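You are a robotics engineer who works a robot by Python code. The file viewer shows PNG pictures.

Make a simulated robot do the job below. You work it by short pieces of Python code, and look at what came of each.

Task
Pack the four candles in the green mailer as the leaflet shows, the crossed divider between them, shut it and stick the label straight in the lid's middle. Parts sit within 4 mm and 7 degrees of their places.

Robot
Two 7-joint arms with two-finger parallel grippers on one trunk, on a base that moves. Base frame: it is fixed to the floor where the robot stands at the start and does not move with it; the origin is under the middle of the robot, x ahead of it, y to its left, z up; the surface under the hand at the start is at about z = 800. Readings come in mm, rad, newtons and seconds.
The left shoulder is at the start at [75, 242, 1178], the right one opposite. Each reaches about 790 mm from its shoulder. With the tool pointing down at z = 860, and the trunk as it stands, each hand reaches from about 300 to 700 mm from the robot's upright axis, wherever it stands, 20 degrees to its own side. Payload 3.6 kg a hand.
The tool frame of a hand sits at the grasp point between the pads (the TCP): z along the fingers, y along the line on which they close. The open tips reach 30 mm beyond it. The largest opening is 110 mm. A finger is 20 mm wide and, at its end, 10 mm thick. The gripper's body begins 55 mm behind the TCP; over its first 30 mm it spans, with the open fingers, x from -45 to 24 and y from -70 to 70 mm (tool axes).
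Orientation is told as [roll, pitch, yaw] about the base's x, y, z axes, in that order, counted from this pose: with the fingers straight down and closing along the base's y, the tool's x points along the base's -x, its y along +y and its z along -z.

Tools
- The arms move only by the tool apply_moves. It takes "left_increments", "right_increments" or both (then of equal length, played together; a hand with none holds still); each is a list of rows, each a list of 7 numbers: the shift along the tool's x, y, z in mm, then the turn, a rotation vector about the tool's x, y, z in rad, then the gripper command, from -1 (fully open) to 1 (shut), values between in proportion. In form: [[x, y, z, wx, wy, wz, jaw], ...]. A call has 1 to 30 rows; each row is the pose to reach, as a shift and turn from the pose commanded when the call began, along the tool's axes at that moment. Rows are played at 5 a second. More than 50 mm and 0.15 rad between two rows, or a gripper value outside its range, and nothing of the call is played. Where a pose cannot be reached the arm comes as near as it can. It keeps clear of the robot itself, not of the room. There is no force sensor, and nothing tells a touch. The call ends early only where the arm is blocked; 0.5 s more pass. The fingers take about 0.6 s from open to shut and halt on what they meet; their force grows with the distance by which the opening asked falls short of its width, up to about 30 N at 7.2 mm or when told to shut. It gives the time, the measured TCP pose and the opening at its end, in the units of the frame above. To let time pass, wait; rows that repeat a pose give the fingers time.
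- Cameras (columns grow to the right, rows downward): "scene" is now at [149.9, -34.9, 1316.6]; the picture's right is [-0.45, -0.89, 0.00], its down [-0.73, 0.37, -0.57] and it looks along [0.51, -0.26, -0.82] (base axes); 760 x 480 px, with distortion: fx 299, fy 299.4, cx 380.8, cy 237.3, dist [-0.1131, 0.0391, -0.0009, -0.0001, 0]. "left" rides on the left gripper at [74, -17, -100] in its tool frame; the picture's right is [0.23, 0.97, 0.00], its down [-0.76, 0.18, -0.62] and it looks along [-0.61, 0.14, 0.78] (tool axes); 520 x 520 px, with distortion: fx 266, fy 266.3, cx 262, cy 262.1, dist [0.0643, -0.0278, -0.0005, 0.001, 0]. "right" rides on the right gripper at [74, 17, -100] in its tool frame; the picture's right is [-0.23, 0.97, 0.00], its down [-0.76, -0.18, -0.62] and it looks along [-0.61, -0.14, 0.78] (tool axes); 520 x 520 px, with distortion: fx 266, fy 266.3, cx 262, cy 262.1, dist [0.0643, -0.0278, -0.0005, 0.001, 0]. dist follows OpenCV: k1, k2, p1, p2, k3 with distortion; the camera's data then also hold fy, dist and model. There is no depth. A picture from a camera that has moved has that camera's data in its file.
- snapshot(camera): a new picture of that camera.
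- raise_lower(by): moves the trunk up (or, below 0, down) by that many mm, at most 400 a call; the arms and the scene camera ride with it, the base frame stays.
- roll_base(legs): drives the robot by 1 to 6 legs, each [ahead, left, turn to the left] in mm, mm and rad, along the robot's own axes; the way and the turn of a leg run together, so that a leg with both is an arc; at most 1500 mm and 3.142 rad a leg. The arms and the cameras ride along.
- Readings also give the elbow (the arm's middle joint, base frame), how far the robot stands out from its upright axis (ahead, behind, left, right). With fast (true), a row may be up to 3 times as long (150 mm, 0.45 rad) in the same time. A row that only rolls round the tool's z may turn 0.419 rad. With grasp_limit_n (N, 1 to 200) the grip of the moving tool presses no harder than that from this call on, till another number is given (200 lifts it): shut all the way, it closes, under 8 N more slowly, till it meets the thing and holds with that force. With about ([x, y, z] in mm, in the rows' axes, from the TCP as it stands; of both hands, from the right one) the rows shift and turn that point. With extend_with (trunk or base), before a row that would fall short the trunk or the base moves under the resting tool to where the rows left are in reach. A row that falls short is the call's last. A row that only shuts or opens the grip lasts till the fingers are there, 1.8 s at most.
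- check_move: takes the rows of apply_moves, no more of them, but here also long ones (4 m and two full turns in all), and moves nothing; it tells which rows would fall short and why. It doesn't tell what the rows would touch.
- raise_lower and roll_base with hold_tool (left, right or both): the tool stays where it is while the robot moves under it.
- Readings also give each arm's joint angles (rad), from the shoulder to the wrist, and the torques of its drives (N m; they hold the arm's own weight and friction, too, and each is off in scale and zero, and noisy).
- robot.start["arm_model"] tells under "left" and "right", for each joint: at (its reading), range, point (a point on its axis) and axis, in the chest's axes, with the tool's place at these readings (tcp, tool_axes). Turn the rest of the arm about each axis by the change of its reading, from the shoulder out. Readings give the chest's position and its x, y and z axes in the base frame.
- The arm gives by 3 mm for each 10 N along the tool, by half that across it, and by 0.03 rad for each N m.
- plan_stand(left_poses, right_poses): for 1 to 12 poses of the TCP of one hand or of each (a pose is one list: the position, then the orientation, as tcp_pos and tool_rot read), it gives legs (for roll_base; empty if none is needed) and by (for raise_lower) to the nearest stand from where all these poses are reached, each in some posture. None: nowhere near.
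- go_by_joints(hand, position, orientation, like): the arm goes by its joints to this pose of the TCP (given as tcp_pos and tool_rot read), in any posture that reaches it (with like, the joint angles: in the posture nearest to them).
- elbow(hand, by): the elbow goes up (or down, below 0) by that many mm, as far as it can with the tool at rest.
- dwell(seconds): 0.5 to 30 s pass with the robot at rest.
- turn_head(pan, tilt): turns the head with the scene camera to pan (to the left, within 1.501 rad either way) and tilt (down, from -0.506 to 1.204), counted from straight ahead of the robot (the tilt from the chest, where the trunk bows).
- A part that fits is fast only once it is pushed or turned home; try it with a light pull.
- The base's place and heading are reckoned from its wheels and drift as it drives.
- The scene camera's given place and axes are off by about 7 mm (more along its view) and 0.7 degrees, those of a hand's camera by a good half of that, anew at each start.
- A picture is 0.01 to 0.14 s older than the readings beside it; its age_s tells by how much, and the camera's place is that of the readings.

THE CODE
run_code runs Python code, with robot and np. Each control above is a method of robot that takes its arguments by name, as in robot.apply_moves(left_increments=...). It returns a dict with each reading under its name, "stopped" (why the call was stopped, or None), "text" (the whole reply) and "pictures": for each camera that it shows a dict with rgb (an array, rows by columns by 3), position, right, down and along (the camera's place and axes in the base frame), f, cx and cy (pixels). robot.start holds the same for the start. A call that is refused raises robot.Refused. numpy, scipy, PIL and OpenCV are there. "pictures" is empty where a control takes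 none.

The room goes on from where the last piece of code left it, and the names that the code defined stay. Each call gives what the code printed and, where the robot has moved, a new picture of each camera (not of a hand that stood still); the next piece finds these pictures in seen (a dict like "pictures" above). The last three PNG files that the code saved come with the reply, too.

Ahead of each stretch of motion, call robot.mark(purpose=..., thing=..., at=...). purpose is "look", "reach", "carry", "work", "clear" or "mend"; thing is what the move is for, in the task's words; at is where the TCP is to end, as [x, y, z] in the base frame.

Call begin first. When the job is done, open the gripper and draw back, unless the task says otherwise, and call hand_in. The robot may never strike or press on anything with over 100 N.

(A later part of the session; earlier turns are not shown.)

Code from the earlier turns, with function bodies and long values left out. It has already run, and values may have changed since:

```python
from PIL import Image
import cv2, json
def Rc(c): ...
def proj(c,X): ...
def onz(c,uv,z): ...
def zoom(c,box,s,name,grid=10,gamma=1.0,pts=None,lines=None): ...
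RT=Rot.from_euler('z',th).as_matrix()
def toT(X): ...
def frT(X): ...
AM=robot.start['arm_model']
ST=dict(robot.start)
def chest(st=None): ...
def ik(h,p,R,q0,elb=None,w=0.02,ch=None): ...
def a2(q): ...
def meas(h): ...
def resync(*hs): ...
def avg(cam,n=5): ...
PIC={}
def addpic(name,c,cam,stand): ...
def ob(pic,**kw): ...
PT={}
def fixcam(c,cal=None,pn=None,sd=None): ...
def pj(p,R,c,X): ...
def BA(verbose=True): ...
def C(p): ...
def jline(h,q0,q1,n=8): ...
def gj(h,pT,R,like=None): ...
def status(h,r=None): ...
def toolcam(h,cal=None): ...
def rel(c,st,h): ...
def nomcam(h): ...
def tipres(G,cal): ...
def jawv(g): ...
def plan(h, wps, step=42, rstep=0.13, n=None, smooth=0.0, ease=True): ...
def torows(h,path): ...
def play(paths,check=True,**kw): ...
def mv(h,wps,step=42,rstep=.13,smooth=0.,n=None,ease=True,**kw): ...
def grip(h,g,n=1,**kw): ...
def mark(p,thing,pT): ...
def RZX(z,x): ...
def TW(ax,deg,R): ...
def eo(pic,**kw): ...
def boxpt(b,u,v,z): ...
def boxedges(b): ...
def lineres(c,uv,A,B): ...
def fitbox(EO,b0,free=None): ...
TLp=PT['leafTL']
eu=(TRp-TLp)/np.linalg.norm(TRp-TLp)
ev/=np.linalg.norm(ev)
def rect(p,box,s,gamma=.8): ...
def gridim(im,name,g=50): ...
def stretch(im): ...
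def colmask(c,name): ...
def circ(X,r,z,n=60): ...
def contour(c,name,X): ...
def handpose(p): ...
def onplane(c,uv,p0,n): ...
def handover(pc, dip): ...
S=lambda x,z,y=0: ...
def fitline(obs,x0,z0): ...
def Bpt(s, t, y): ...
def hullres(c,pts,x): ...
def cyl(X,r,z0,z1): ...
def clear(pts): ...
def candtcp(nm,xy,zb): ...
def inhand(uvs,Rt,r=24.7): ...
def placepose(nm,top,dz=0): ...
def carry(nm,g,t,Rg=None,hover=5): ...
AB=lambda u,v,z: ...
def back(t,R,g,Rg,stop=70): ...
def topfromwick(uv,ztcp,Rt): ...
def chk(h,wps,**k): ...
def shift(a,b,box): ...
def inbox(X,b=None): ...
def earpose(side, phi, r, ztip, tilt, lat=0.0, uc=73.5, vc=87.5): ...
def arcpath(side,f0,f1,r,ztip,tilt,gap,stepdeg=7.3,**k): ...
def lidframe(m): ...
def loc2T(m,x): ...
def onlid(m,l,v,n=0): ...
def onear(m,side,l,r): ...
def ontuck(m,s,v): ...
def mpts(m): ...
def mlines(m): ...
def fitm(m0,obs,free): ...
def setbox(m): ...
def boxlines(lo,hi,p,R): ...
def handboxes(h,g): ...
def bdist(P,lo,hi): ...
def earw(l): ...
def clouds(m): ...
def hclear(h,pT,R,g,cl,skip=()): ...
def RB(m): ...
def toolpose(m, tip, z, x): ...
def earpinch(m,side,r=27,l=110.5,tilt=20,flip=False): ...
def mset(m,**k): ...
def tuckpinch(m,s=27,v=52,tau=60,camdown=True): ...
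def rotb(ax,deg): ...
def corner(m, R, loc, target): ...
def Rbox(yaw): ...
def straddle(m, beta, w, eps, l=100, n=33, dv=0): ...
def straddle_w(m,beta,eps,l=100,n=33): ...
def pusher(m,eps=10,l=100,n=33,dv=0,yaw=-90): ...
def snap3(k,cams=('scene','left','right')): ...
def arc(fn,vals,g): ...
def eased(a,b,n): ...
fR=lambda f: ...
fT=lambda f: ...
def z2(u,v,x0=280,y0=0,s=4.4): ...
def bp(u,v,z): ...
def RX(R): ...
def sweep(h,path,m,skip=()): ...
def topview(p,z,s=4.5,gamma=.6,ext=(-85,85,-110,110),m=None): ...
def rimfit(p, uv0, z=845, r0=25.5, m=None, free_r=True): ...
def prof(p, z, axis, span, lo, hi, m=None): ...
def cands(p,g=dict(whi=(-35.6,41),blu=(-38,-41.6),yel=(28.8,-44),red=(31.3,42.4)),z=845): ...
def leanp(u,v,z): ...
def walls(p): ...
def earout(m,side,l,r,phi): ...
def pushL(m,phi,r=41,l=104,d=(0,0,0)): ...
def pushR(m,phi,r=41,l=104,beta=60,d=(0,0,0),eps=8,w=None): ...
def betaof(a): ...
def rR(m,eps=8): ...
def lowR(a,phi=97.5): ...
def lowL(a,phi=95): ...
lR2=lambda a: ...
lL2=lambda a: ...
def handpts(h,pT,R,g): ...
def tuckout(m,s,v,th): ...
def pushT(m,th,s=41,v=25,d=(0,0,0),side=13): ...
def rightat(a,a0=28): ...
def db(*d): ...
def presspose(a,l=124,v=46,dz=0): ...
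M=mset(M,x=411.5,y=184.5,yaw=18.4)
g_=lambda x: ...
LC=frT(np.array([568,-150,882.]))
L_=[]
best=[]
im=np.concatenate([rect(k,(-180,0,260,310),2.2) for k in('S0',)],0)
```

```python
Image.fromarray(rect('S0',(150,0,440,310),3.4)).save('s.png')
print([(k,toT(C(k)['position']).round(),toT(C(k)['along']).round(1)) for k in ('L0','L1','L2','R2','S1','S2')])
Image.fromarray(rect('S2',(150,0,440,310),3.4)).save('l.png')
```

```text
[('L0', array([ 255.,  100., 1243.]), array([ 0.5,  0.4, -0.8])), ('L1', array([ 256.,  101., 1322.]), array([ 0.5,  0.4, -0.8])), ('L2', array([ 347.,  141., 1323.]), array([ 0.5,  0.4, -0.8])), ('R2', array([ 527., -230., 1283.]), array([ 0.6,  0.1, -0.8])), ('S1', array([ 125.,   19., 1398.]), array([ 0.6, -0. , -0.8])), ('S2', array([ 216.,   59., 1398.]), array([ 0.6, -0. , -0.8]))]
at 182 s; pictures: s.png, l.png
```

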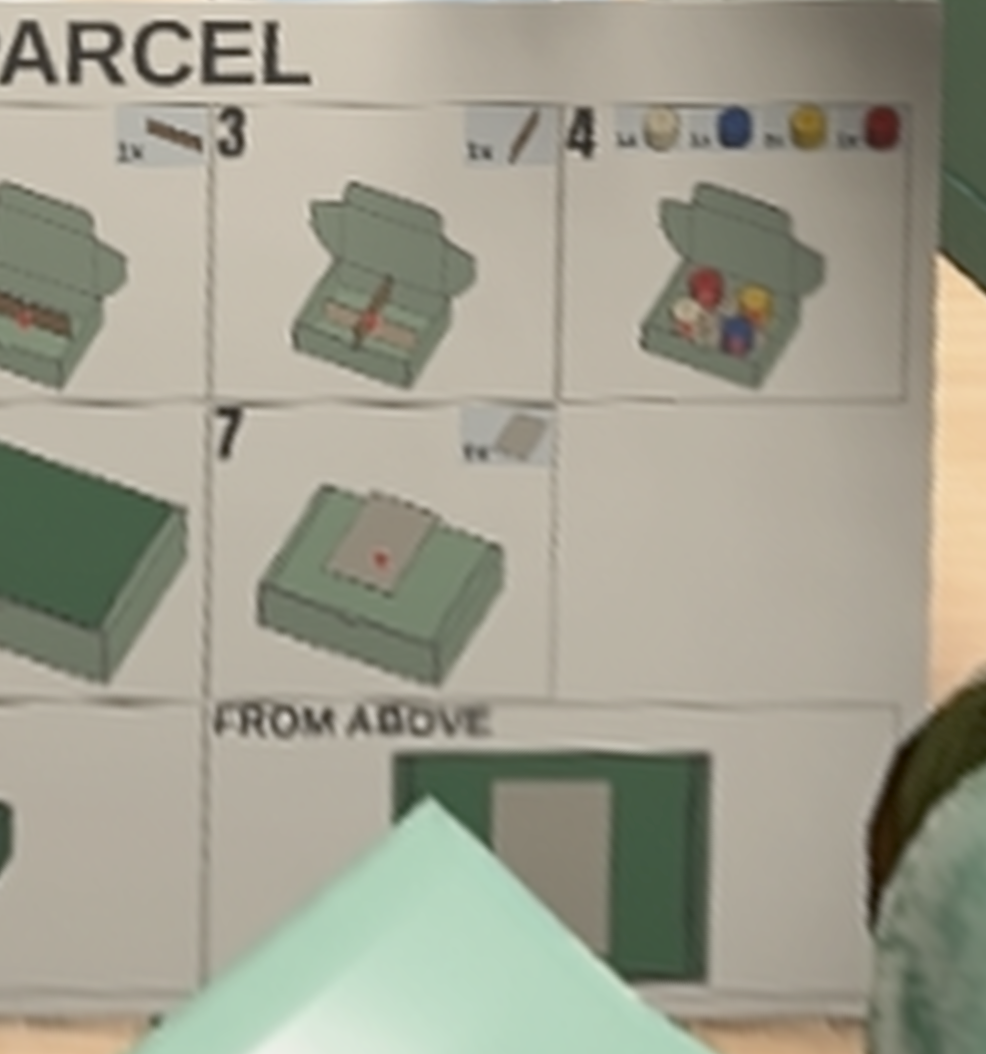

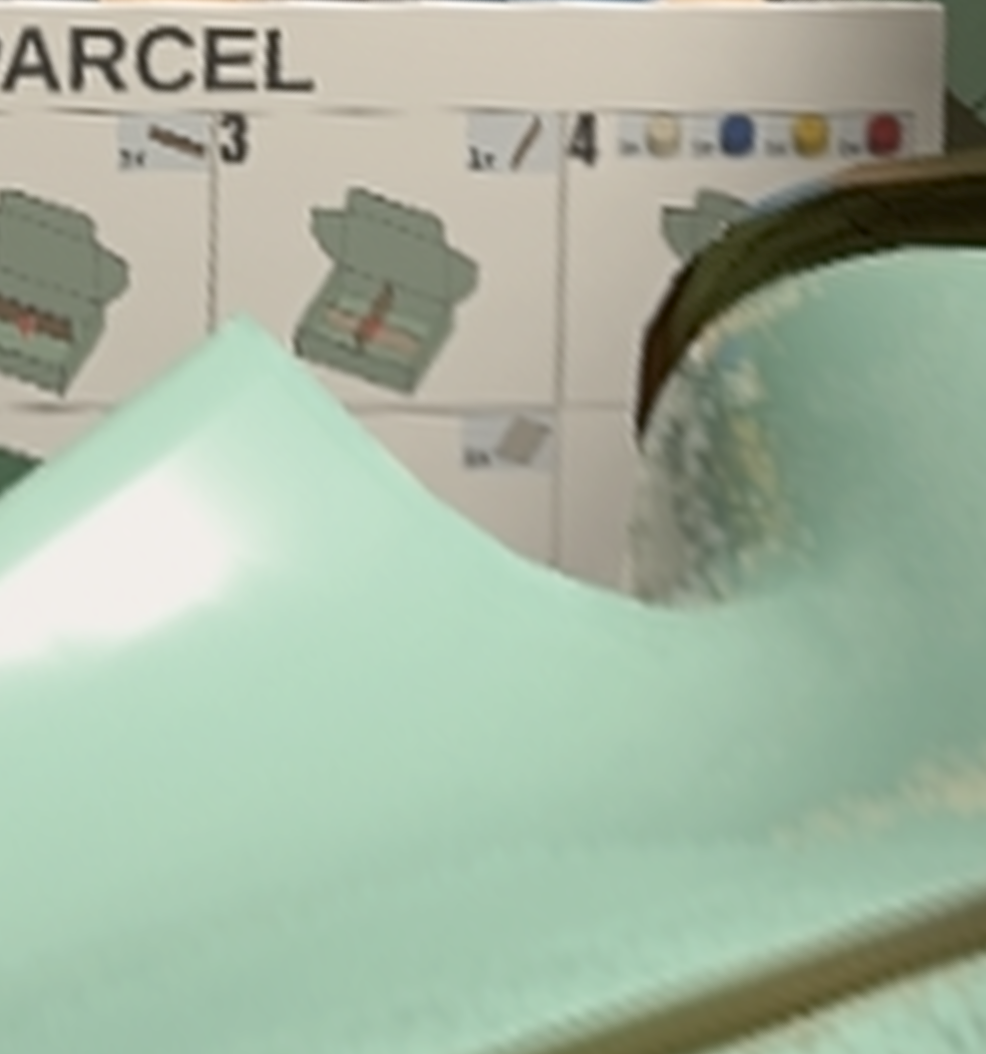

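```python
Image.fromarray(np.concatenate([rect(k,(255,210,375,300),8) for k in('S0','S1')],0)).save('s.png')
def RH(hd,pitch=0,up=1):
    # level hand heading hd (table axes), pitched down; up=+1: tool y up
    a,p=np.radians([hd,pitch]);z=np.array([np.cos(a)*np.cos(p),np.sin(a)*np.cos(p),-np.sin(p)]);left=np.array([-np.sin(a),np.cos(a),0])
    return RT@RZX(z,left*up)
def fam(h,pT,R,ch=None,n=60):
    rg=np.array(AM[h]['range']);rs=np.random.RandomState(1);out=[]
    for i in range(n):
        q,e,er,pts=ik(h,frT(pT),R,rs.uniform(rg[:,0],rg[:,1]),ch=ch)
        q,e,er,pts=ik(h,frT(pT),R,q,ch=ch)
        if e<.5 and er<.005: out.append((toT(pts[3]).round(),np.round(q,2),clear(pts)[:4]))
    return sorted(out,key=lambda t:-t[0][2])
for up in(1,-1):
    print('pick up',up)
    for x in fam('right',np.array([575,-102,882.]),RH(-91,0,up))[:9]: print('  ',x[0],a2(x[1]),x[2])
```

```text
pick up 1
   [ 332.   -4. 1004.] [ 0.53 -0.38  0.48  0.91 -1.12 -2.38 -1.88] [51, 7, 40, 224]
   [ 332.   -4. 1004.] [ 0.53 -0.38  0.48  0.91  0.23  2.38 -0.53] [51, 7, 40, 224]
   [ 332.   -4. 1004.] [ 0.53 -0.38  0.48  0.91  0.23  2.38 -0.53] [51, 7, 40, 224]
   [ 332.   -4. 1004.] [ 0.53 -0.38  0.48  0.91  0.23  2.38 -0.53] [51, 7, 40, 224]
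   [ 332.   -4. 1004.] [ 0.53 -0.38  0.48  0.91  0.23  2.38 -0.53] [51, 7, 40, 224]
   [ 332.   -4. 1004.] [ 0.53 -0.38  0.48  0.91  0.23  2.38 -0.53] [51, 7, 40, 224]
   [ 332.   -4. 1004.] [ 0.53 -0.38  0.48  0.91  0.23  2.38 -0.53] [51, 7, 40, 224]
   [ 332.   -4. 1004.] [ 0.53 -0.38  0.48  0.91  0.23  2.38 -0.53] [51, 7, 40, 224]
   [338. -29. 992.] [ 0.49 -0.28  0.23  0.91  0.27  2.62 -0.75] [39, 8, 49, 224]
pick up -1
   [ 332.   -4. 1004.] [ 0.53 -0.38  0.48  0.91 -1.12 -2.38  1.26] [51, 7, 40, 223]
   [ 332.   -4. 1004.] [ 0.53 -0.38  0.48  0.91  0.23  2.38  2.61] [51, 7, 40, 223]
   [ 332.   -4. 1004.] [ 0.53 -0.38  0.48  0.91 -1.12 -2.38  1.26] [51, 7, 40, 223]
   [ 332.   -4. 1004.] [ 0.53 -0.38  0.48  0.91 -1.12 -2.38  1.26] [51, 7, 40, 223]
   [ 333.  -10. 1001.] [ 0.52 -0.35  0.41  0.91 -1.02 -2.43  1.29] [47, 6, 41, 223]
   [335. -19. 996.] [ 0.5  -0.32  0.32  0.91 -0.88 -2.52  1.34] [44, 8, 45, 223]
   [335. -20. 996.] [ 0.5  -0.32  0.32  0.91 -0.87 -2.52  1.34] [44, 8, 45, 223]
   [337. -27. 993.] [ 0.49 -0.28  0.25  0.91  0.27  2.6   2.41] [40, 9, 48, 223]
   [339. -35. 990.] [ 0.48 -0.25  0.17  0.91 -0.6  -2.69  1.46] [36, 8, 50, 223]
at 182 s; pictures: s.png
```

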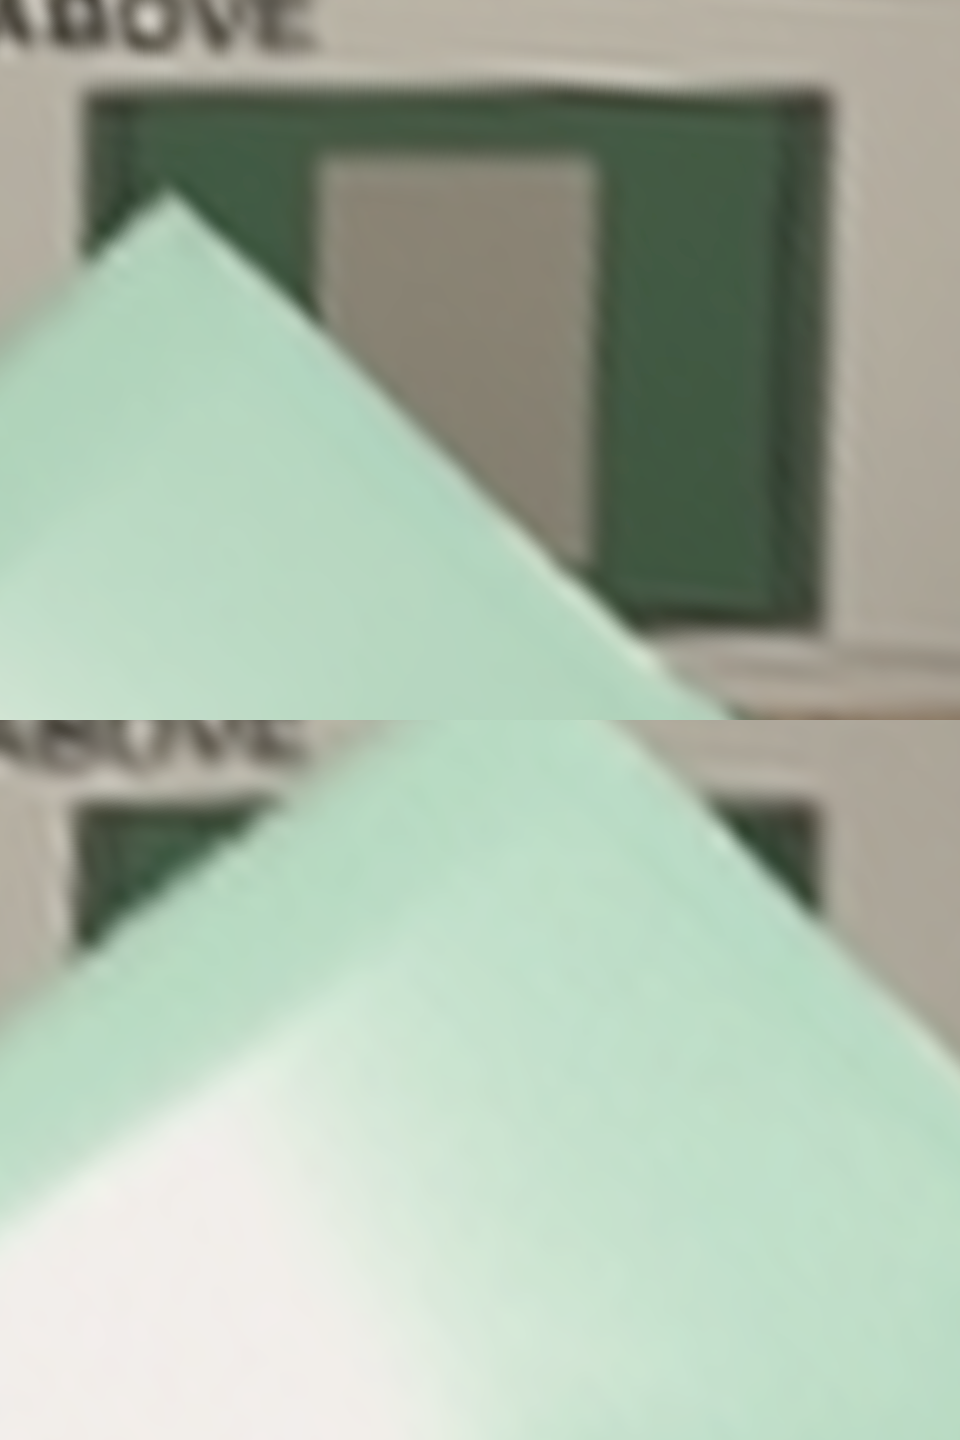

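```python
print({k:v for k,v in ST.items() if 'left' not in k and 'right' not in k and k not in('pictures','text')})
print(ST['text'][:1500])
cp0,cR0=chest();AX=np.array([100.,0,0])
def chat(hd,dz=0,dx=0,dy=0):
    Q=rotb('z',hd-24);return AX+Q@(cp0-AX)+frT(np.array([dx,dy,dz])),Q@cR0
LABE=np.array([568.7,-120.4,882.3]);LABH=-91.0   # middle of the free end, heading of the label's length
def labpose(E,hd,delta,gam,b,depth,up):
    # E middle of the free end, hd heading of the label, delta its slope (far end lower), gam hand's angle in the label's plane
    Rl=rotb('z',hd)@rotb('y',delta);g_=np.radians(gam);z=Rl@[np.cos(g_),np.sin(g_),0];left=Rl@[-np.sin(g_),np.cos(g_),0]
    R=RZX(z,left*up);tip=E+Rl@[depth,b,0];return tip-30*z,RT@R
def placeE(delta=8.5,m=None):
    m=M if m is None else m;d=np.radians(delta);return np.array(loc2T(m,(57.2-114.5*np.cos(d),0,863+114.5*np.sin(d))))
for gam in(-30,-45,-60):
  for hd in(-20,-35,-50):
    for dz in(-80,-160):
      s=''
      for up in(1,-1):
        for nm,P in(('pick',labpose(LABE,LABH,0,gam,22,12,up)),('place',labpose(placeE(),M[2],8.5,gam,22,12,up))):
            f=fam('left',*P,ch=chat(hd,dz),n=10);s+=' %s%+d:%d'%(nm,up,len(f))
            if f and up==1: s+=' '+a2(f[0][1])
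      print(gam,hd,dz,s)
```

```text
{'stopped': None, 'time': 182.3, 'robot x, y, heading': [99.2, 2.6, -0.001], 'stands out': [426.0, 287.0, 442.0, 460.0], 'chest position': [133.9, -0.2, 1260.9], 'chest axes': [[0.996, -0.0032, -0.0894], [0.0032, 1.0, 0.0], [0.0894, -0.0003, 0.996]], 'head pan, tilt': [-0.469, 0.962], 'arm_model': {'left': {'at': [2.31274, 0.27122, -1.64724, 1.92702, 2.67908, -1.76313, 2.14885], 'range': [[-1.15192, 2.96706], [-0.40143, 2.56563], [-2.56563, 2.56563], [0.03491, 2.51327], [-2.86234, 2.86234], [-2.86234, 2.86234], [-3.00197, 3.00197]], 'point': [[19.4, 173.9, 0.2], [19.4, 241.9, 0.2], [85.9, 267.0, 61.1], [248.2, 297.5, 207.0], [268.7, 203.5, 215.9], [265.9, 8.9, 194.2], [274.3, 8.9, 139.9]], 'axis': [[0.0, -1.0, 0.0002], [-0.6761, 0.0002, 0.7368], [-0.7099, -0.2679, -0.6513], [0.659, 0.0735, -0.7485], [0.0147, 0.9938, 0.1105], [-0.7939, 0.4725, 0.3828], [-0.1537, -0.0002, 0.9881]], 'slides': [False, False, False, False, False, False, False], 'tcp': [295.1, 8.9, 6.5], 'tool_axes': [[-0.9881, -0.0008, -0.1537], [-0.0008, 1.0, 0.0], [0.1537, 0.0002, -0.9881]]}, 'right': {'at': [1.14581, 1.5057, -0.57177, 2.03191, 2.77664, -2.57558, 1.58249], 'range': [[-1.15192, 2.96706], [-0.40143, 2.56563], [-2.56563, 2.56563], [0.03491, 2.51327], [-2.86234, 2.86234], [-2.86234, 2.86234], [-3.00197, 3.00197]], 'point': [[19.4, -173.4, 0.2], [19.4, -241.5, 0.2], [25.0, -334.9, -2.2], [62.4, -551.8, 7.8], [141.6, -533.6, 60.1], [283.4, -440.4, 157.9], [291.9, -440.5, 103.5]], 'axis': [[0.0, -1.0, 0.0002], [-0.4118, -0.0002, -0.9113], [0.0593, -0.9979, -0.0266], [-0.5418, -0.0546, 0.8387], [0.7245, 0.4756, 0.499], [0.9323, 0.0107, -0.3614], [0.1534, -0.0018, -0.9882]], 'slides': [False, False, False, False, False, False, False], 'tcp': [312.6, -440.7, -29.9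], 'tool_axes': [[-0.9882, -0.0016, -0.1534], [-0.0013, 1.0, -0.002], [0.1534, -0.0018, -0.9882]]}}}
time: 0.0
left_tcp_pos: [348.8, 8.0, 1141.6]
left_tool_rot: [0.001, 0.001, 0.0]
left_finger_gap: 109.9
left_joint angles: [2.313, 0.271, -1.648, 1.927, 2.679, -1.763, 2.149]
left_joint torques: [17.43, 2.32, 5.2, -3.23, 0.11, 0.06, -0.03]
left_elbow: [332.7, 294.6, 1345.9]
right_tcp_pos: [359.4, -441.4, 1102.9]
right_tool_rot: [-0.002, 0.0, -0.001]
right_finger_gap: 109.8
right_joint angles: [1.147, 1.506, -0.572, 2.032, 2.777, -2.576, 1.583]
right_joint torques: [5.39, 6.58, 8.65, -1.02, -0.05, 0.11, 0.01]
right_elbow: [117.2, -551.5, 1177.7]
trunk travel left (down, up): [-294.0, 469.0]
robot x, y, heading: [0.7, -3.3, -0.001]
stands out: [416.0, 277.0, 350.0, 618.0]
chest position: [55.6, 0.6, 1180.7]
chest axes: [[0.9882, 0.0, -0.1533], [0.0, 1.0, 0.0002], [0.1533, -0.0002, 0.9882]]
head pan, tilt: [-0.469, 0.962]
-30 -20 -80  pick+1:2 [ 0.99  0.16 -0.91  0.49 -1.31  1.83 -0.93] place+1:6 [-1.13  0.4  -0.39  2.36  0.8   0.93 -2.82] pick-1:4 place-1:8
-30 -20 -160  pick+1:3 [ 1.48  0.38 -2.08  0.95 -2.3  -1.5   2.98] place+1:0 pick-1:4 place-1:0
-30 -35 -80  pick+1:3 [ 1.    0.75 -1.44  1.09 -2.81 -1.39  2.98] place+1:2 [-1.07  0.65 -0.7   2.29 -1.45 -1.7   1.03] pick-1:6 place-1:6
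-30 -35 -160  pick+1:3 [ 1.23  0.89 -1.62  1.35 -2.73 -1.23  2.98] place+1:0 pick-1:3 place-1:0
-30 -50 -80  pick+1:3 [ 0.54  1.1  -1.    1.37 -2.84 -1.29  2.89] place+1:4 [-1.13  0.58 -0.78  2.19 -1.25 -2.14  1.36] pick-1:5 place-1:5
-30 -50 -160  pick+1:4 [-1.13  2.24  0.11  1.6  -1.67 -1.61  2.42] place+1:4 [-1.13  0.75 -1.03  2.43 -1.19 -2.44  1.34] pick-1:6 place-1:5
-45 -20 -80  pick+1:0 place+1:4 [-1.13  0.73 -0.37  2.35  0.78  0.96 -2.65] pick-1:0 place-1:7
-45 -20 -160  pick+1:0 place+1:0 pick-1:0 place-1:0
-45 -35 -80  pick+1:3 [ 1.08  0.49 -1.44  0.6  -2.69 -2.   -2.98] place+1:4 [-1.13  0.85 -0.65  2.26 -1.55 -1.62  1.17] pick-1:4 place-1:6
-45 -35 -160  pick+1:4 [ 1.63  0.54 -2.48  1.   -1.92 -1.87  2.98] place+1:0 pick-1:3 place-1:0
-45 -50 -80  pick+1:3 [ 1.04  0.99 -1.64  1.07 -2.53 -1.72  2.98] place+1:2 [-1.13  0.78 -0.83  2.13 -1.32 -2.11  1.45] pick-1:4 place-1:5
-45 -50 -160  pick+1:3 [ 1.39  1.14 -1.92  1.34 -2.48 -1.59  2.98] place+1:2 [-1.13  0.96 -1.08  2.37 -1.25 -2.41  1.43] pick-1:3 place-1:5
-60 -20 -80  pick+1:0 place+1:6 [-1.13  1.01 -0.33  2.3   0.68  1.   -2.44] pick-1:0 place-1:7
-60 -20 -160  pick+1:0 place+1:0 pick-1:0 place-1:0
-60 -35 -80  pick+1:0 place+1:4 [-1.13  1.07 -0.65  2.21 -1.63 -1.61  1.32] pick-1:0 place-1:5
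-60 -35 -160  pick+1:3 [ 1.37  0.33 -2.05  0.37 -1.84 -2.59 -2.59] place+1:2 [-1.13  1.35 -0.89  2.47 -1.49 -1.93  1.25] pick-1:3 place-1:4
-60 -50 -80  pick+1:3 [ 1.14  0.75 -1.78  0.67 -2.28 -2.28 -2.98] place+1:2 [-1.13  0.95 -0.85  2.07 -1.43 -2.07  1.53] pick-1:3 place-1:5
-60 -50 -160  pick+1:4 [ 1.31  0.96 -1.77  1.04 -2.43 -2.04 -2.98] place+1:2 [-1.13  1.15 -1.1   2.31 -1.34 -2.36  1.5 ] pick-1:2 place-1:5
at 182 s; pictures: none, as the robot has not moved
```

```python
def visible(P):
    out=[]
    for k in PIC:
        c=C(k);o=toT(c['position']);d=frT(P)-c['position'];z=d@c['along']
        if z<=0 or abs(d@c['right'])/z>(1.2 if k[0]=='S' else .95) or abs(d@c['down'])/z>.9: continue
        q=proj(c,frT(P))
        if k[0]!='S' and q[1]>290: continue
        t=(o[2]-780)/(o[2]-P[2]);x=o+(P-o)*t
        if x[0]<237 or x[1]>385: out.append((k,q.round().tolist(),o.round().tolist()))
    return out
for P in((290,330,100.),(330,290,100.),(250,200,200.),(100,330,200.),(400,41,200.)): print(P,visible(np.array(P))[:14])
ims=[(255*(PIC[k]['rgb']/255.)**.7).astype(np.uint8)[:330] for k in('L51','L52','L53','L54','L55','L56')]
Image.fromarray(np.concatenate([np.concatenate(ims[:3],1),np.concatenate(ims[3:],1)],0)).save('l.png')
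ims=[(255*(PIC[k]['rgb']/255.)**.7).astype(np.uint8)[:330] for k in('L0','L1','L2','R0','R38','R39')]
Image.fromarray(np.concatenate([np.concatenate(ims[:3],1),np.concatenate(ims[3:],1)],0)).save('r.png')
zoom(PIC['S0'],(0,0,760,480),1.6,'s.png',grid=0,gamma=.8)
```

```text
(290, 330, 100.0) [('S0', [295.0, 398.0], [150.0, 31.0, 1316.0]), ('L6', [401.0, 100.0], [245.0, 434.0, 1303.0]), ('S1', [298.0, 393.0], [125.0, 19.0, 1398.0]), ('L7', [402.0, 100.0], [245.0, 433.0, 1303.0]), ('L9', [401.0, 99.0], [246.0, 433.0, 1302.0])]
(330, 290, 100.0) [('S0', [307.0, 387.0], [150.0, 31.0, 1316.0]), ('S1', [309.0, 383.0], [125.0, 19.0, 1398.0])]
(250, 200, 200.0) [('S0', [326.0, 406.0], [150.0, 31.0, 1316.0]), ('S2', [337.0, 428.0], [216.0, 59.0, 1398.0]), ('S3', [337.0, 428.0], [215.0, 59.0, 1398.0]), ('S6', [337.0, 428.0], [216.0, 59.0, 1396.0]), ('S1', [326.0, 400.0], [125.0, 19.0, 1398.0]), ('S7', [337.0, 428.0], [215.0, 59.0, 1397.0]), ('S9', [337.0, 428.0], [215.0, 59.0, 1398.0]), ('S10', [337.0, 428.0], [216.0, 59.0, 1398.0]), ('S11', [337.0, 428.0], [215.0, 59.0, 1398.0]), ('S12', [337.0, 428.0], [215.0, 59.0, 1400.0]), ('S15', [337.0, 428.0], [216.0, 59.0, 1397.0]), ('S19', [337.0, 428.0], [215.0, 59.0, 1398.0]), ('S24', [337.0, 428.0], [215.0, 59.0, 1400.0]), ('S29', [337.0, 428.0], [215.0, 59.0, 1398.0])]
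(100, 330, 200.0) [('S0', [283.0, 460.0], [150.0, 31.0, 1316.0]), ('L0', [353.0, 48.0], [255.0, 100.0, 1243.0]), ('L1', [345.0, 49.0], [256.0, 101.0, 1322.0]), ('S2', [297.0, 481.0], [216.0, 59.0, 1398.0]), ('S3', [297.0, 481.0], [215.0, 59.0, 1398.0]), ('L6', [435.0, 22.0], [245.0, 434.0, 1303.0]), ('S6', [297.0, 482.0], [216.0, 59.0, 1396.0]), ('S1', [287.0, 449.0], [125.0, 19.0, 1398.0]), ('L7', [436.0, 22.0], [245.0, 433.0, 1303.0]), ('S7', [297.0, 482.0], [215.0, 59.0, 1397.0]), ('S9', [297.0, 482.0], [215.0, 59.0, 1398.0]), ('L9', [435.0, 21.0], [246.0, 433.0, 1302.0]), ('S10', [297.0, 481.0], [216.0, 59.0, 1398.0]), ('S11', [297.0, 482.0], [215.0, 59.0, 1398.0])]
(400, 41, 200.0) []
at 182 s; pictures: l.png, r.png, s.png
```

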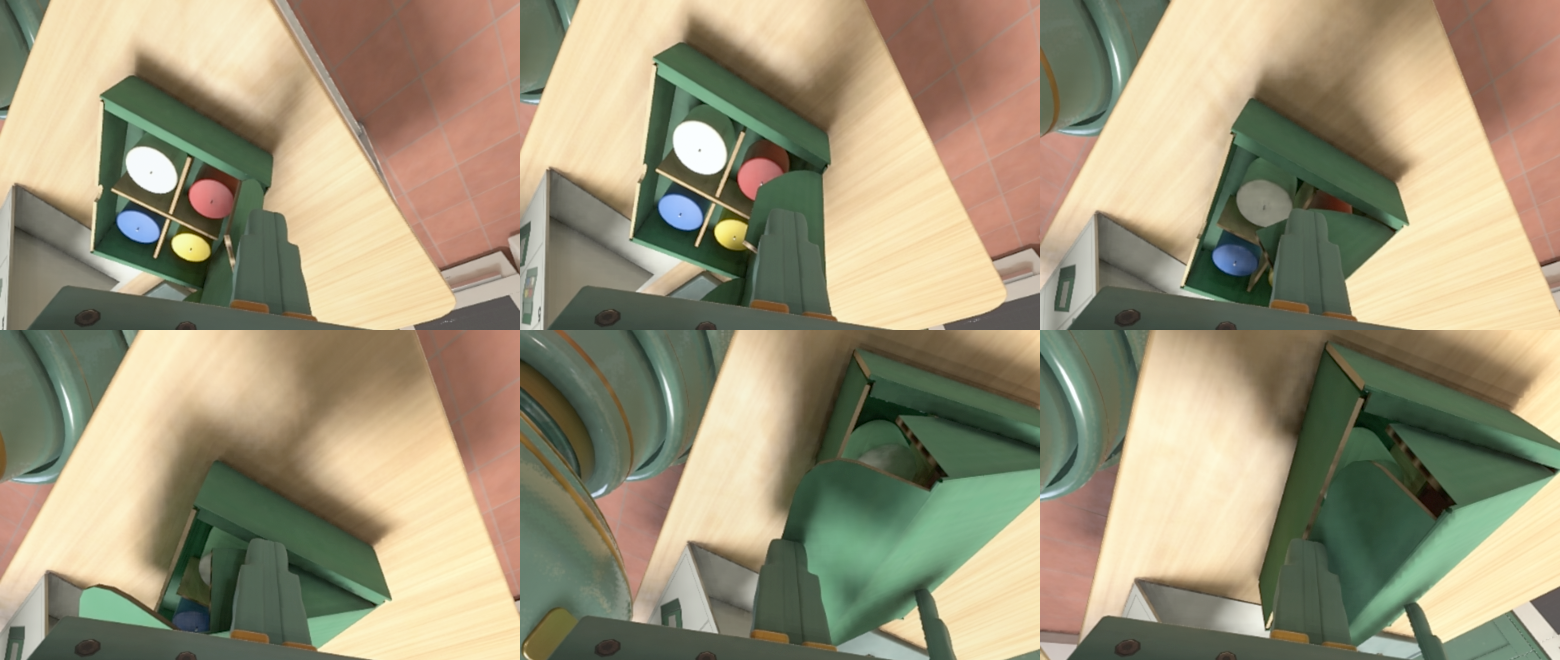

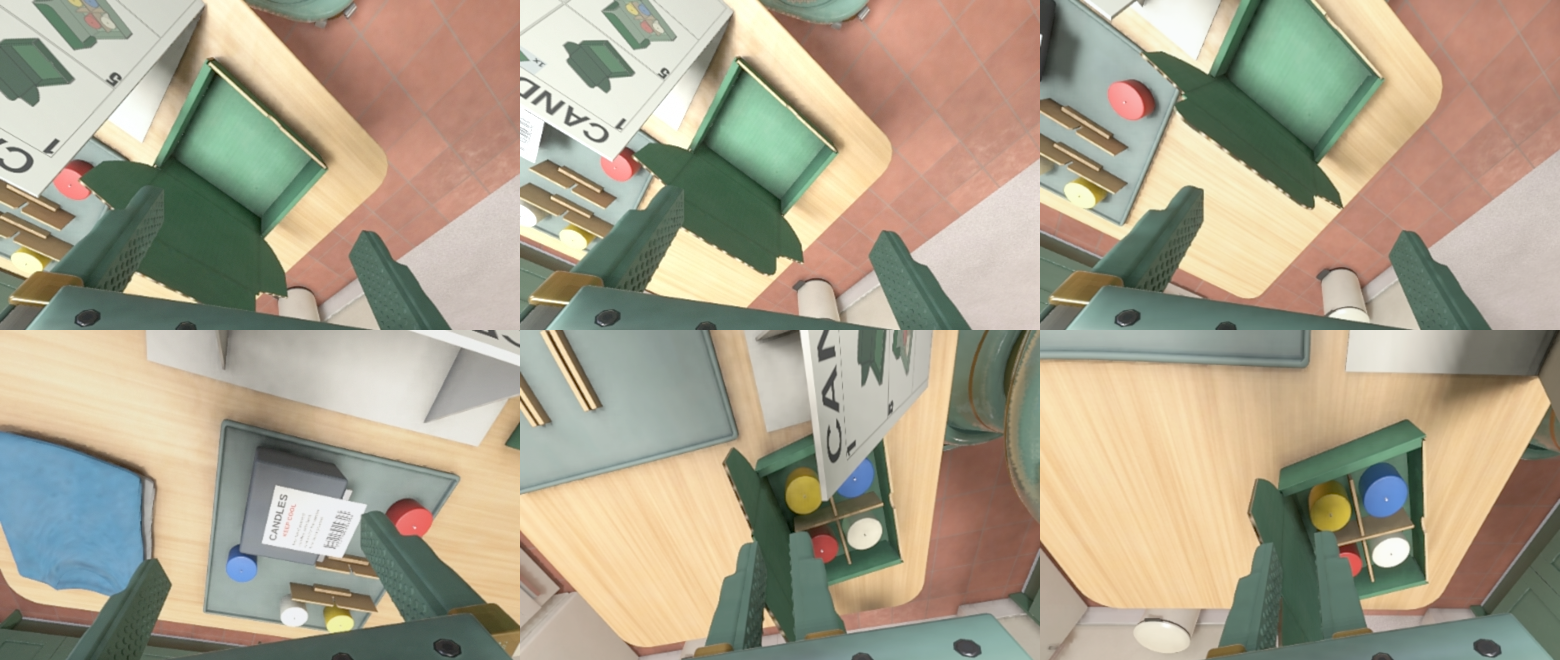

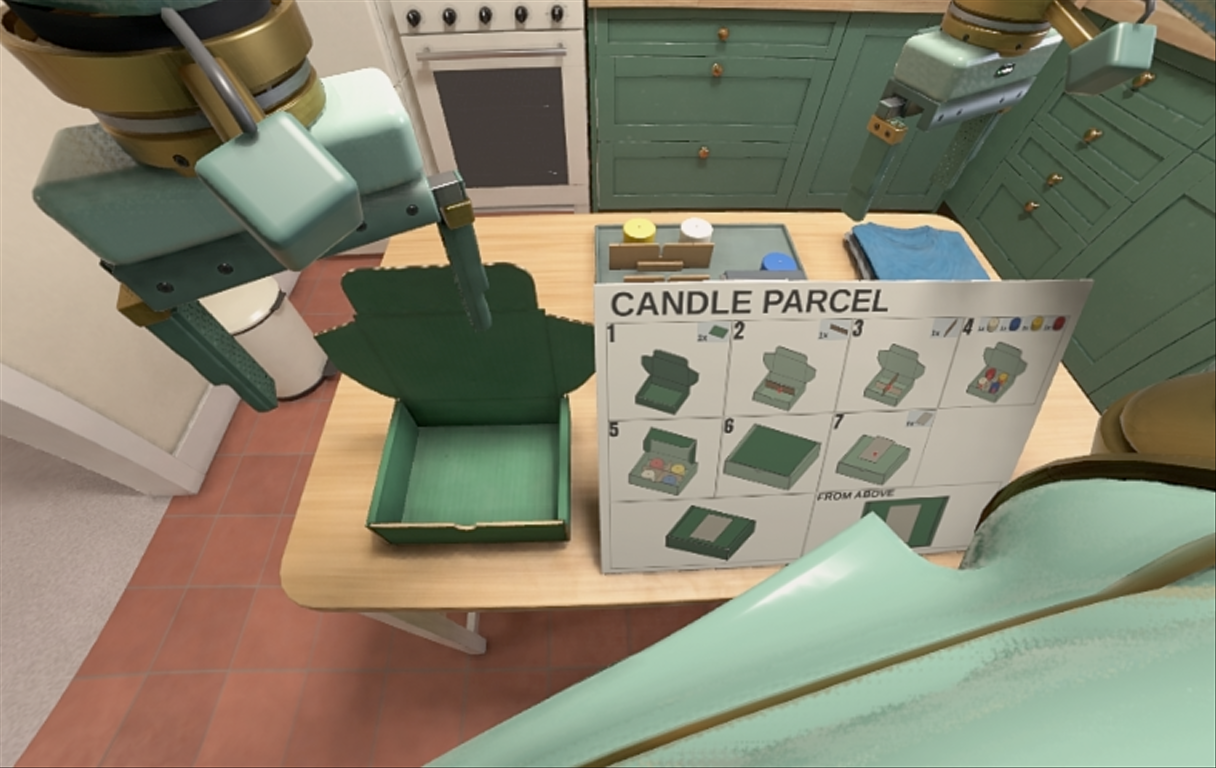

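```python
for uv in((303,408),(303,400),(295,409)): print('leg',toT(onz(C('S0'),uv,0)))
print('axis now',toT(np.array([99.2,2.6,0])))
zoom(C('L0'),(200,0,400,60),6,'l.png',grid=10,gamma=.7)
zoom(C('L1'),(200,0,400,60),6,'r.png',grid=10,gamma=.7)
zoom(C('L6'),(280,0,520,200),4.5,'s.png',grid=10,gamma=.7)
for z in(0,100,200,300):
    print(z,[np.round(np.hypot(*onz(C('L0'),uv,z)[:2])) for uv in((270,8),(290,17),(310,22),(335,20),(350,14))],[np.round(np.degrees(np.arctan2(*onz(C('L0'),uv,z)[1::-1]))) for uv in((270,8),(310,22),(350,14))])
```

```text
leg [265.3 321.7   0. ]
leg [294.7 323.7   0. ]
leg [262.5 353.3   0. ]
axis now [89.6 42.7  0. ]
0 [np.float64(182.0), np.float64(201.0), np.float64(233.0), np.float64(275.0), np.float64(299.0)] [np.float64(0.0), np.float64(37.0), np.float64(63.0)]
100 [np.float64(190.0), np.float64(206.0), np.float64(232.0), np.float64(266.0), np.float64(285.0)] [np.float64(-0.0), np.float64(34.0), np.float64(59.0)]
200 [np.float64(197.0), np.float64(210.0), np.float64(231.0), np.float64(258.0), np.float64(273.0)] [np.float64(-1.0), np.float64(30.0), np.float64(54.0)]
300 [np.float64(204.0), np.float64(215.0), np.float64(231.0), np.float64(252.0), np.float64(262.0)] [np.float64(-1.0), np.float64(27.0), np.float64(49.0)]
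at 182 s; pictures: l.png, r.png, s.png
```

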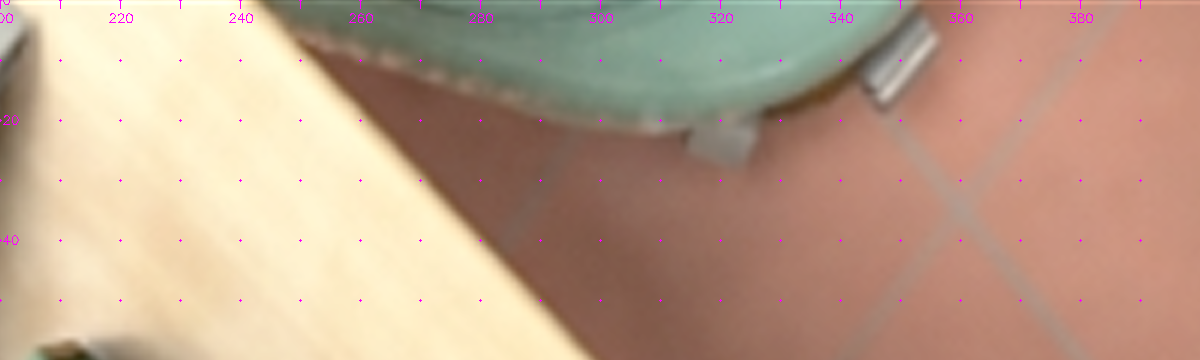

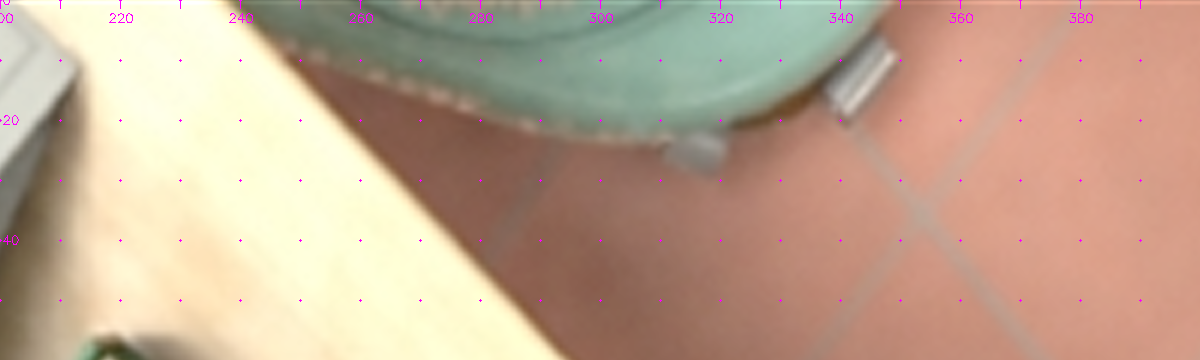

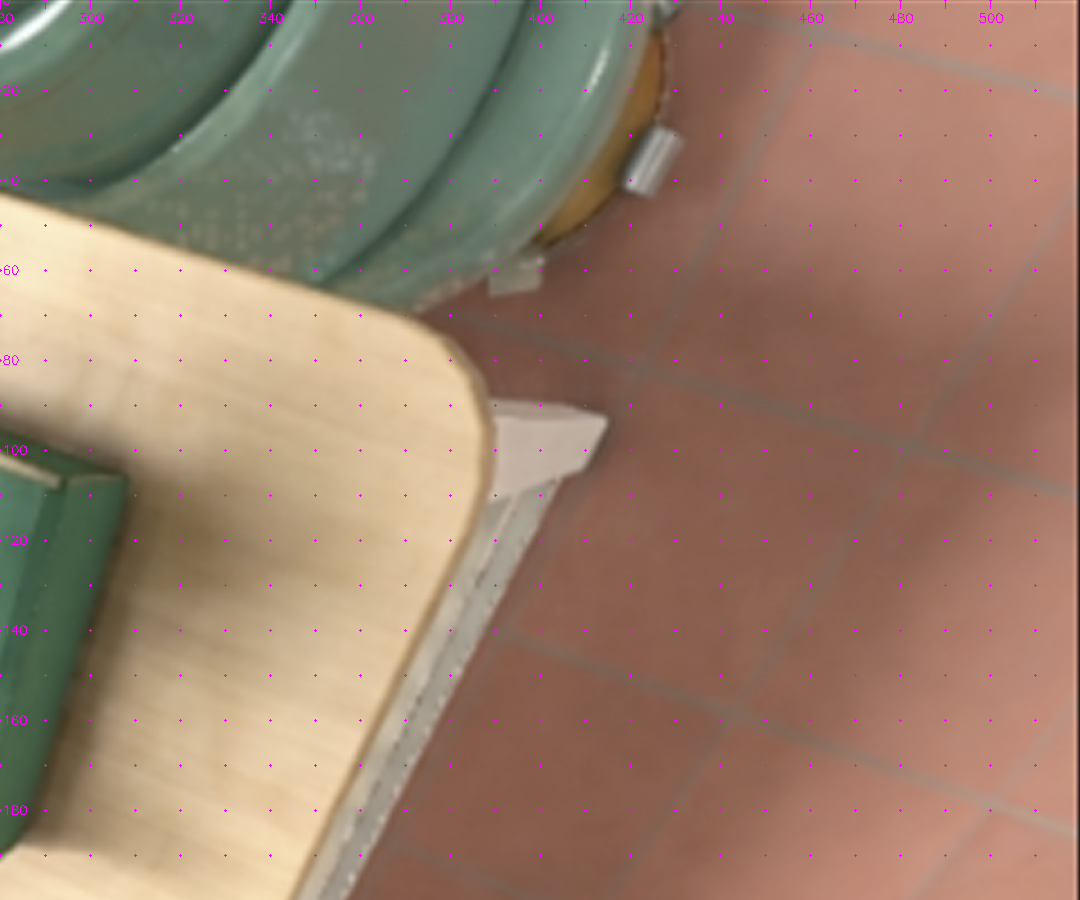

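```python
def floormap(keys,ext=(-900,1100,-1100,1100),s=.5):
    U,V=np.meshgrid(np.arange(ext[1],ext[0],-1/s),np.arange(ext[3],ext[2],-1/s),indexing='ij');X=np.c_[U.ravel(),V.ravel(),np.zeros(U.size)]@RT.T;out=np.zeros((*U.shape,3),np.uint8)
    for k in keys:
        c=C(k);d=X-c['position'];z=d@c['along'];ok=(z>0)&(np.abs(d@c['right'])<1.05*z)&(np.abs(d@c['down'])<1.05*z)
        q=pj(c['position'],Rc(c),c,X).astype(np.float32).reshape(*U.shape,2);ok=ok.reshape(U.shape)&(q[...,0]>=0)&(q[...,0]<519)&(q[...,1]>=0)&(q[...,1]<285)
        im=cv2.remap(c['rgb'],q[...,0],q[...,1],cv2.INTER_LINEAR);out[ok]=(255*(im[ok]/255.)**.7).astype(np.uint8)
    px=lambda u,v:(int((ext[3]-v)*s),int((ext[1]-u)*s))
    for u in range(-800,1101,200):
        cv2.putText(out,str(u),(2,px(u,0)[1]+4),0,.45,(255,0,255),1)
        for v in range(-1000,1101,200): cv2.circle(out,px(u,v),2,(255,0,255),-1)
    for v in range(-1000,1101,200): cv2.putText(out,str(v),(px(0,v)[0]-12,14),0,.45,(255,0,255),1)
    cv2.circle(out,px(90,43),int(295*s),(0,255,255),1);cv2.circle(out,px(-80,-10),int(295*s),(255,255,0),1)
    return out
print([(k,toT(C(k)['along']).round(1)) for k in PIC if k[0]!='S' and toT(C(k)['along'])[0]<-0.15])
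Image.fromarray(floormap(['R39','R38'])).save('s.png')
Image.fromarray(floormap(['L41','L55','L6'])).save('l.png')
```

```text
[]
at 182 s; pictures: s.png, l.png
```

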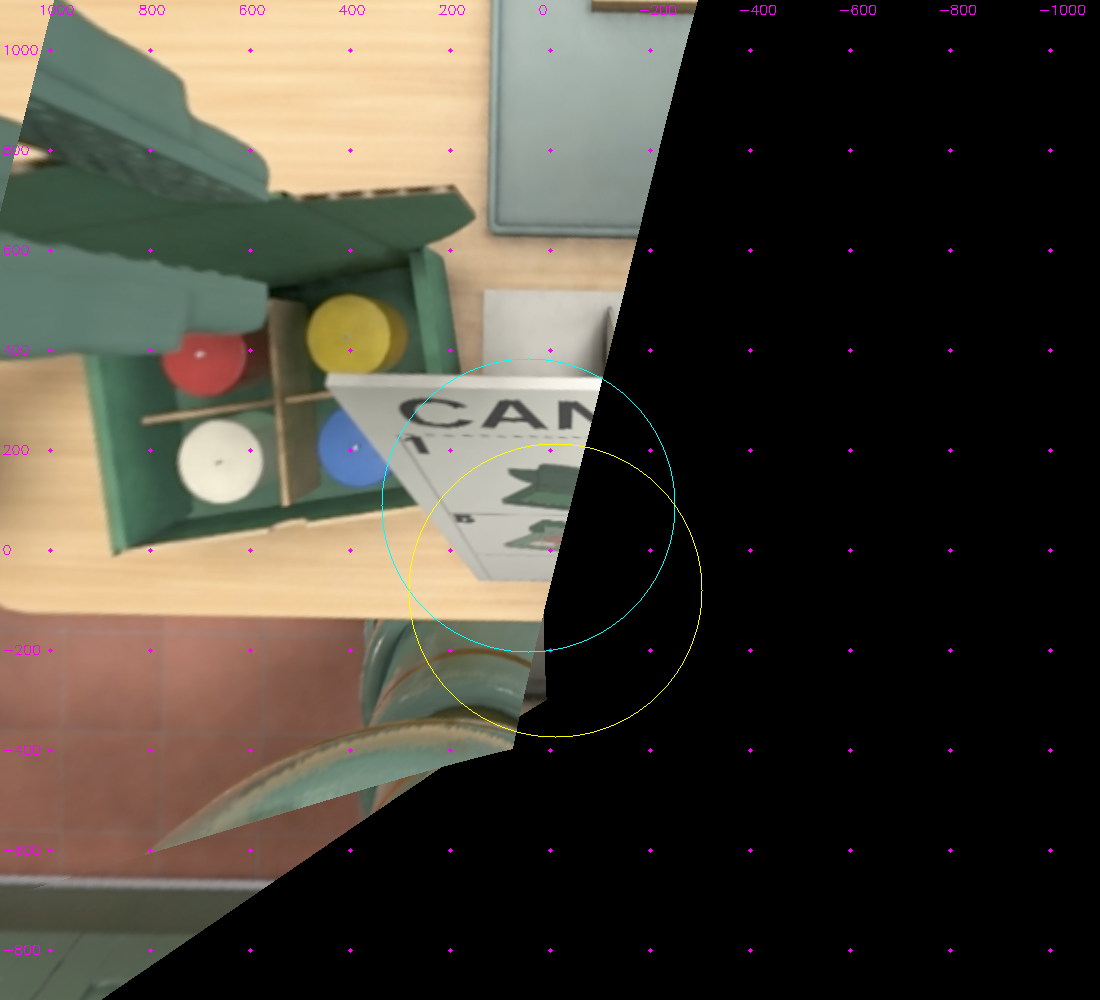

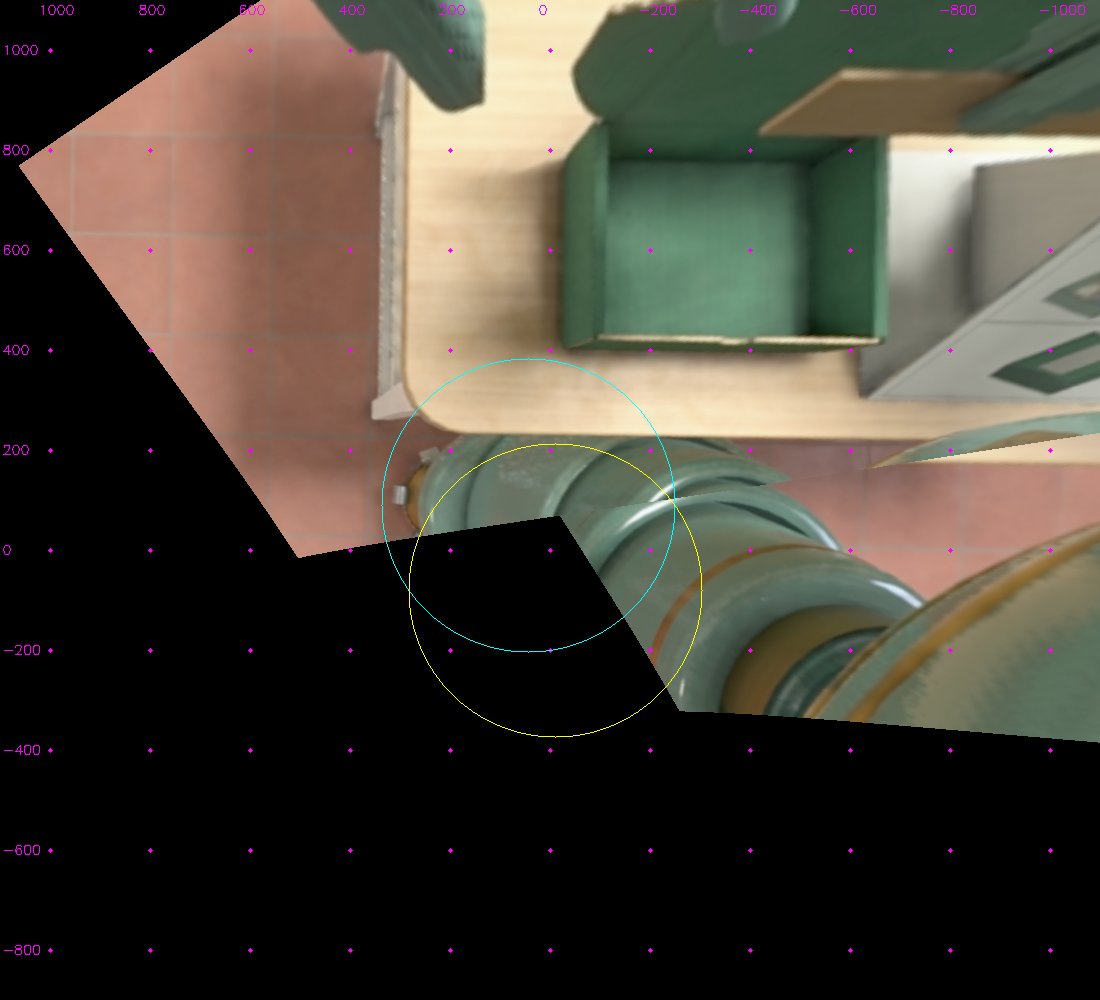

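```python
zoom(C('L55'),(0,0,260,340),3.2,'s.png',grid=20,gamma=.7)
zoom(C('L58'),(0,0,260,340),3.2,'l.png',grid=20,gamma=.7)
zoom(C('R38'),(360,0,520,260),4,'r.png',grid=20,gamma=.6)
for k in('L55','L58','R38','L60'): print(k,C(k)['position']-[99.2,2.6,0])
```

```text
L55 [ 237.9  135.4 1038.4]
L58 [234.  135.2 968.1]
R38 [ 279.3 -201.7 1199.3]
L60 [278.1 155.  975. ]
at 182 s; pictures: s.png, l.png, r.png
```

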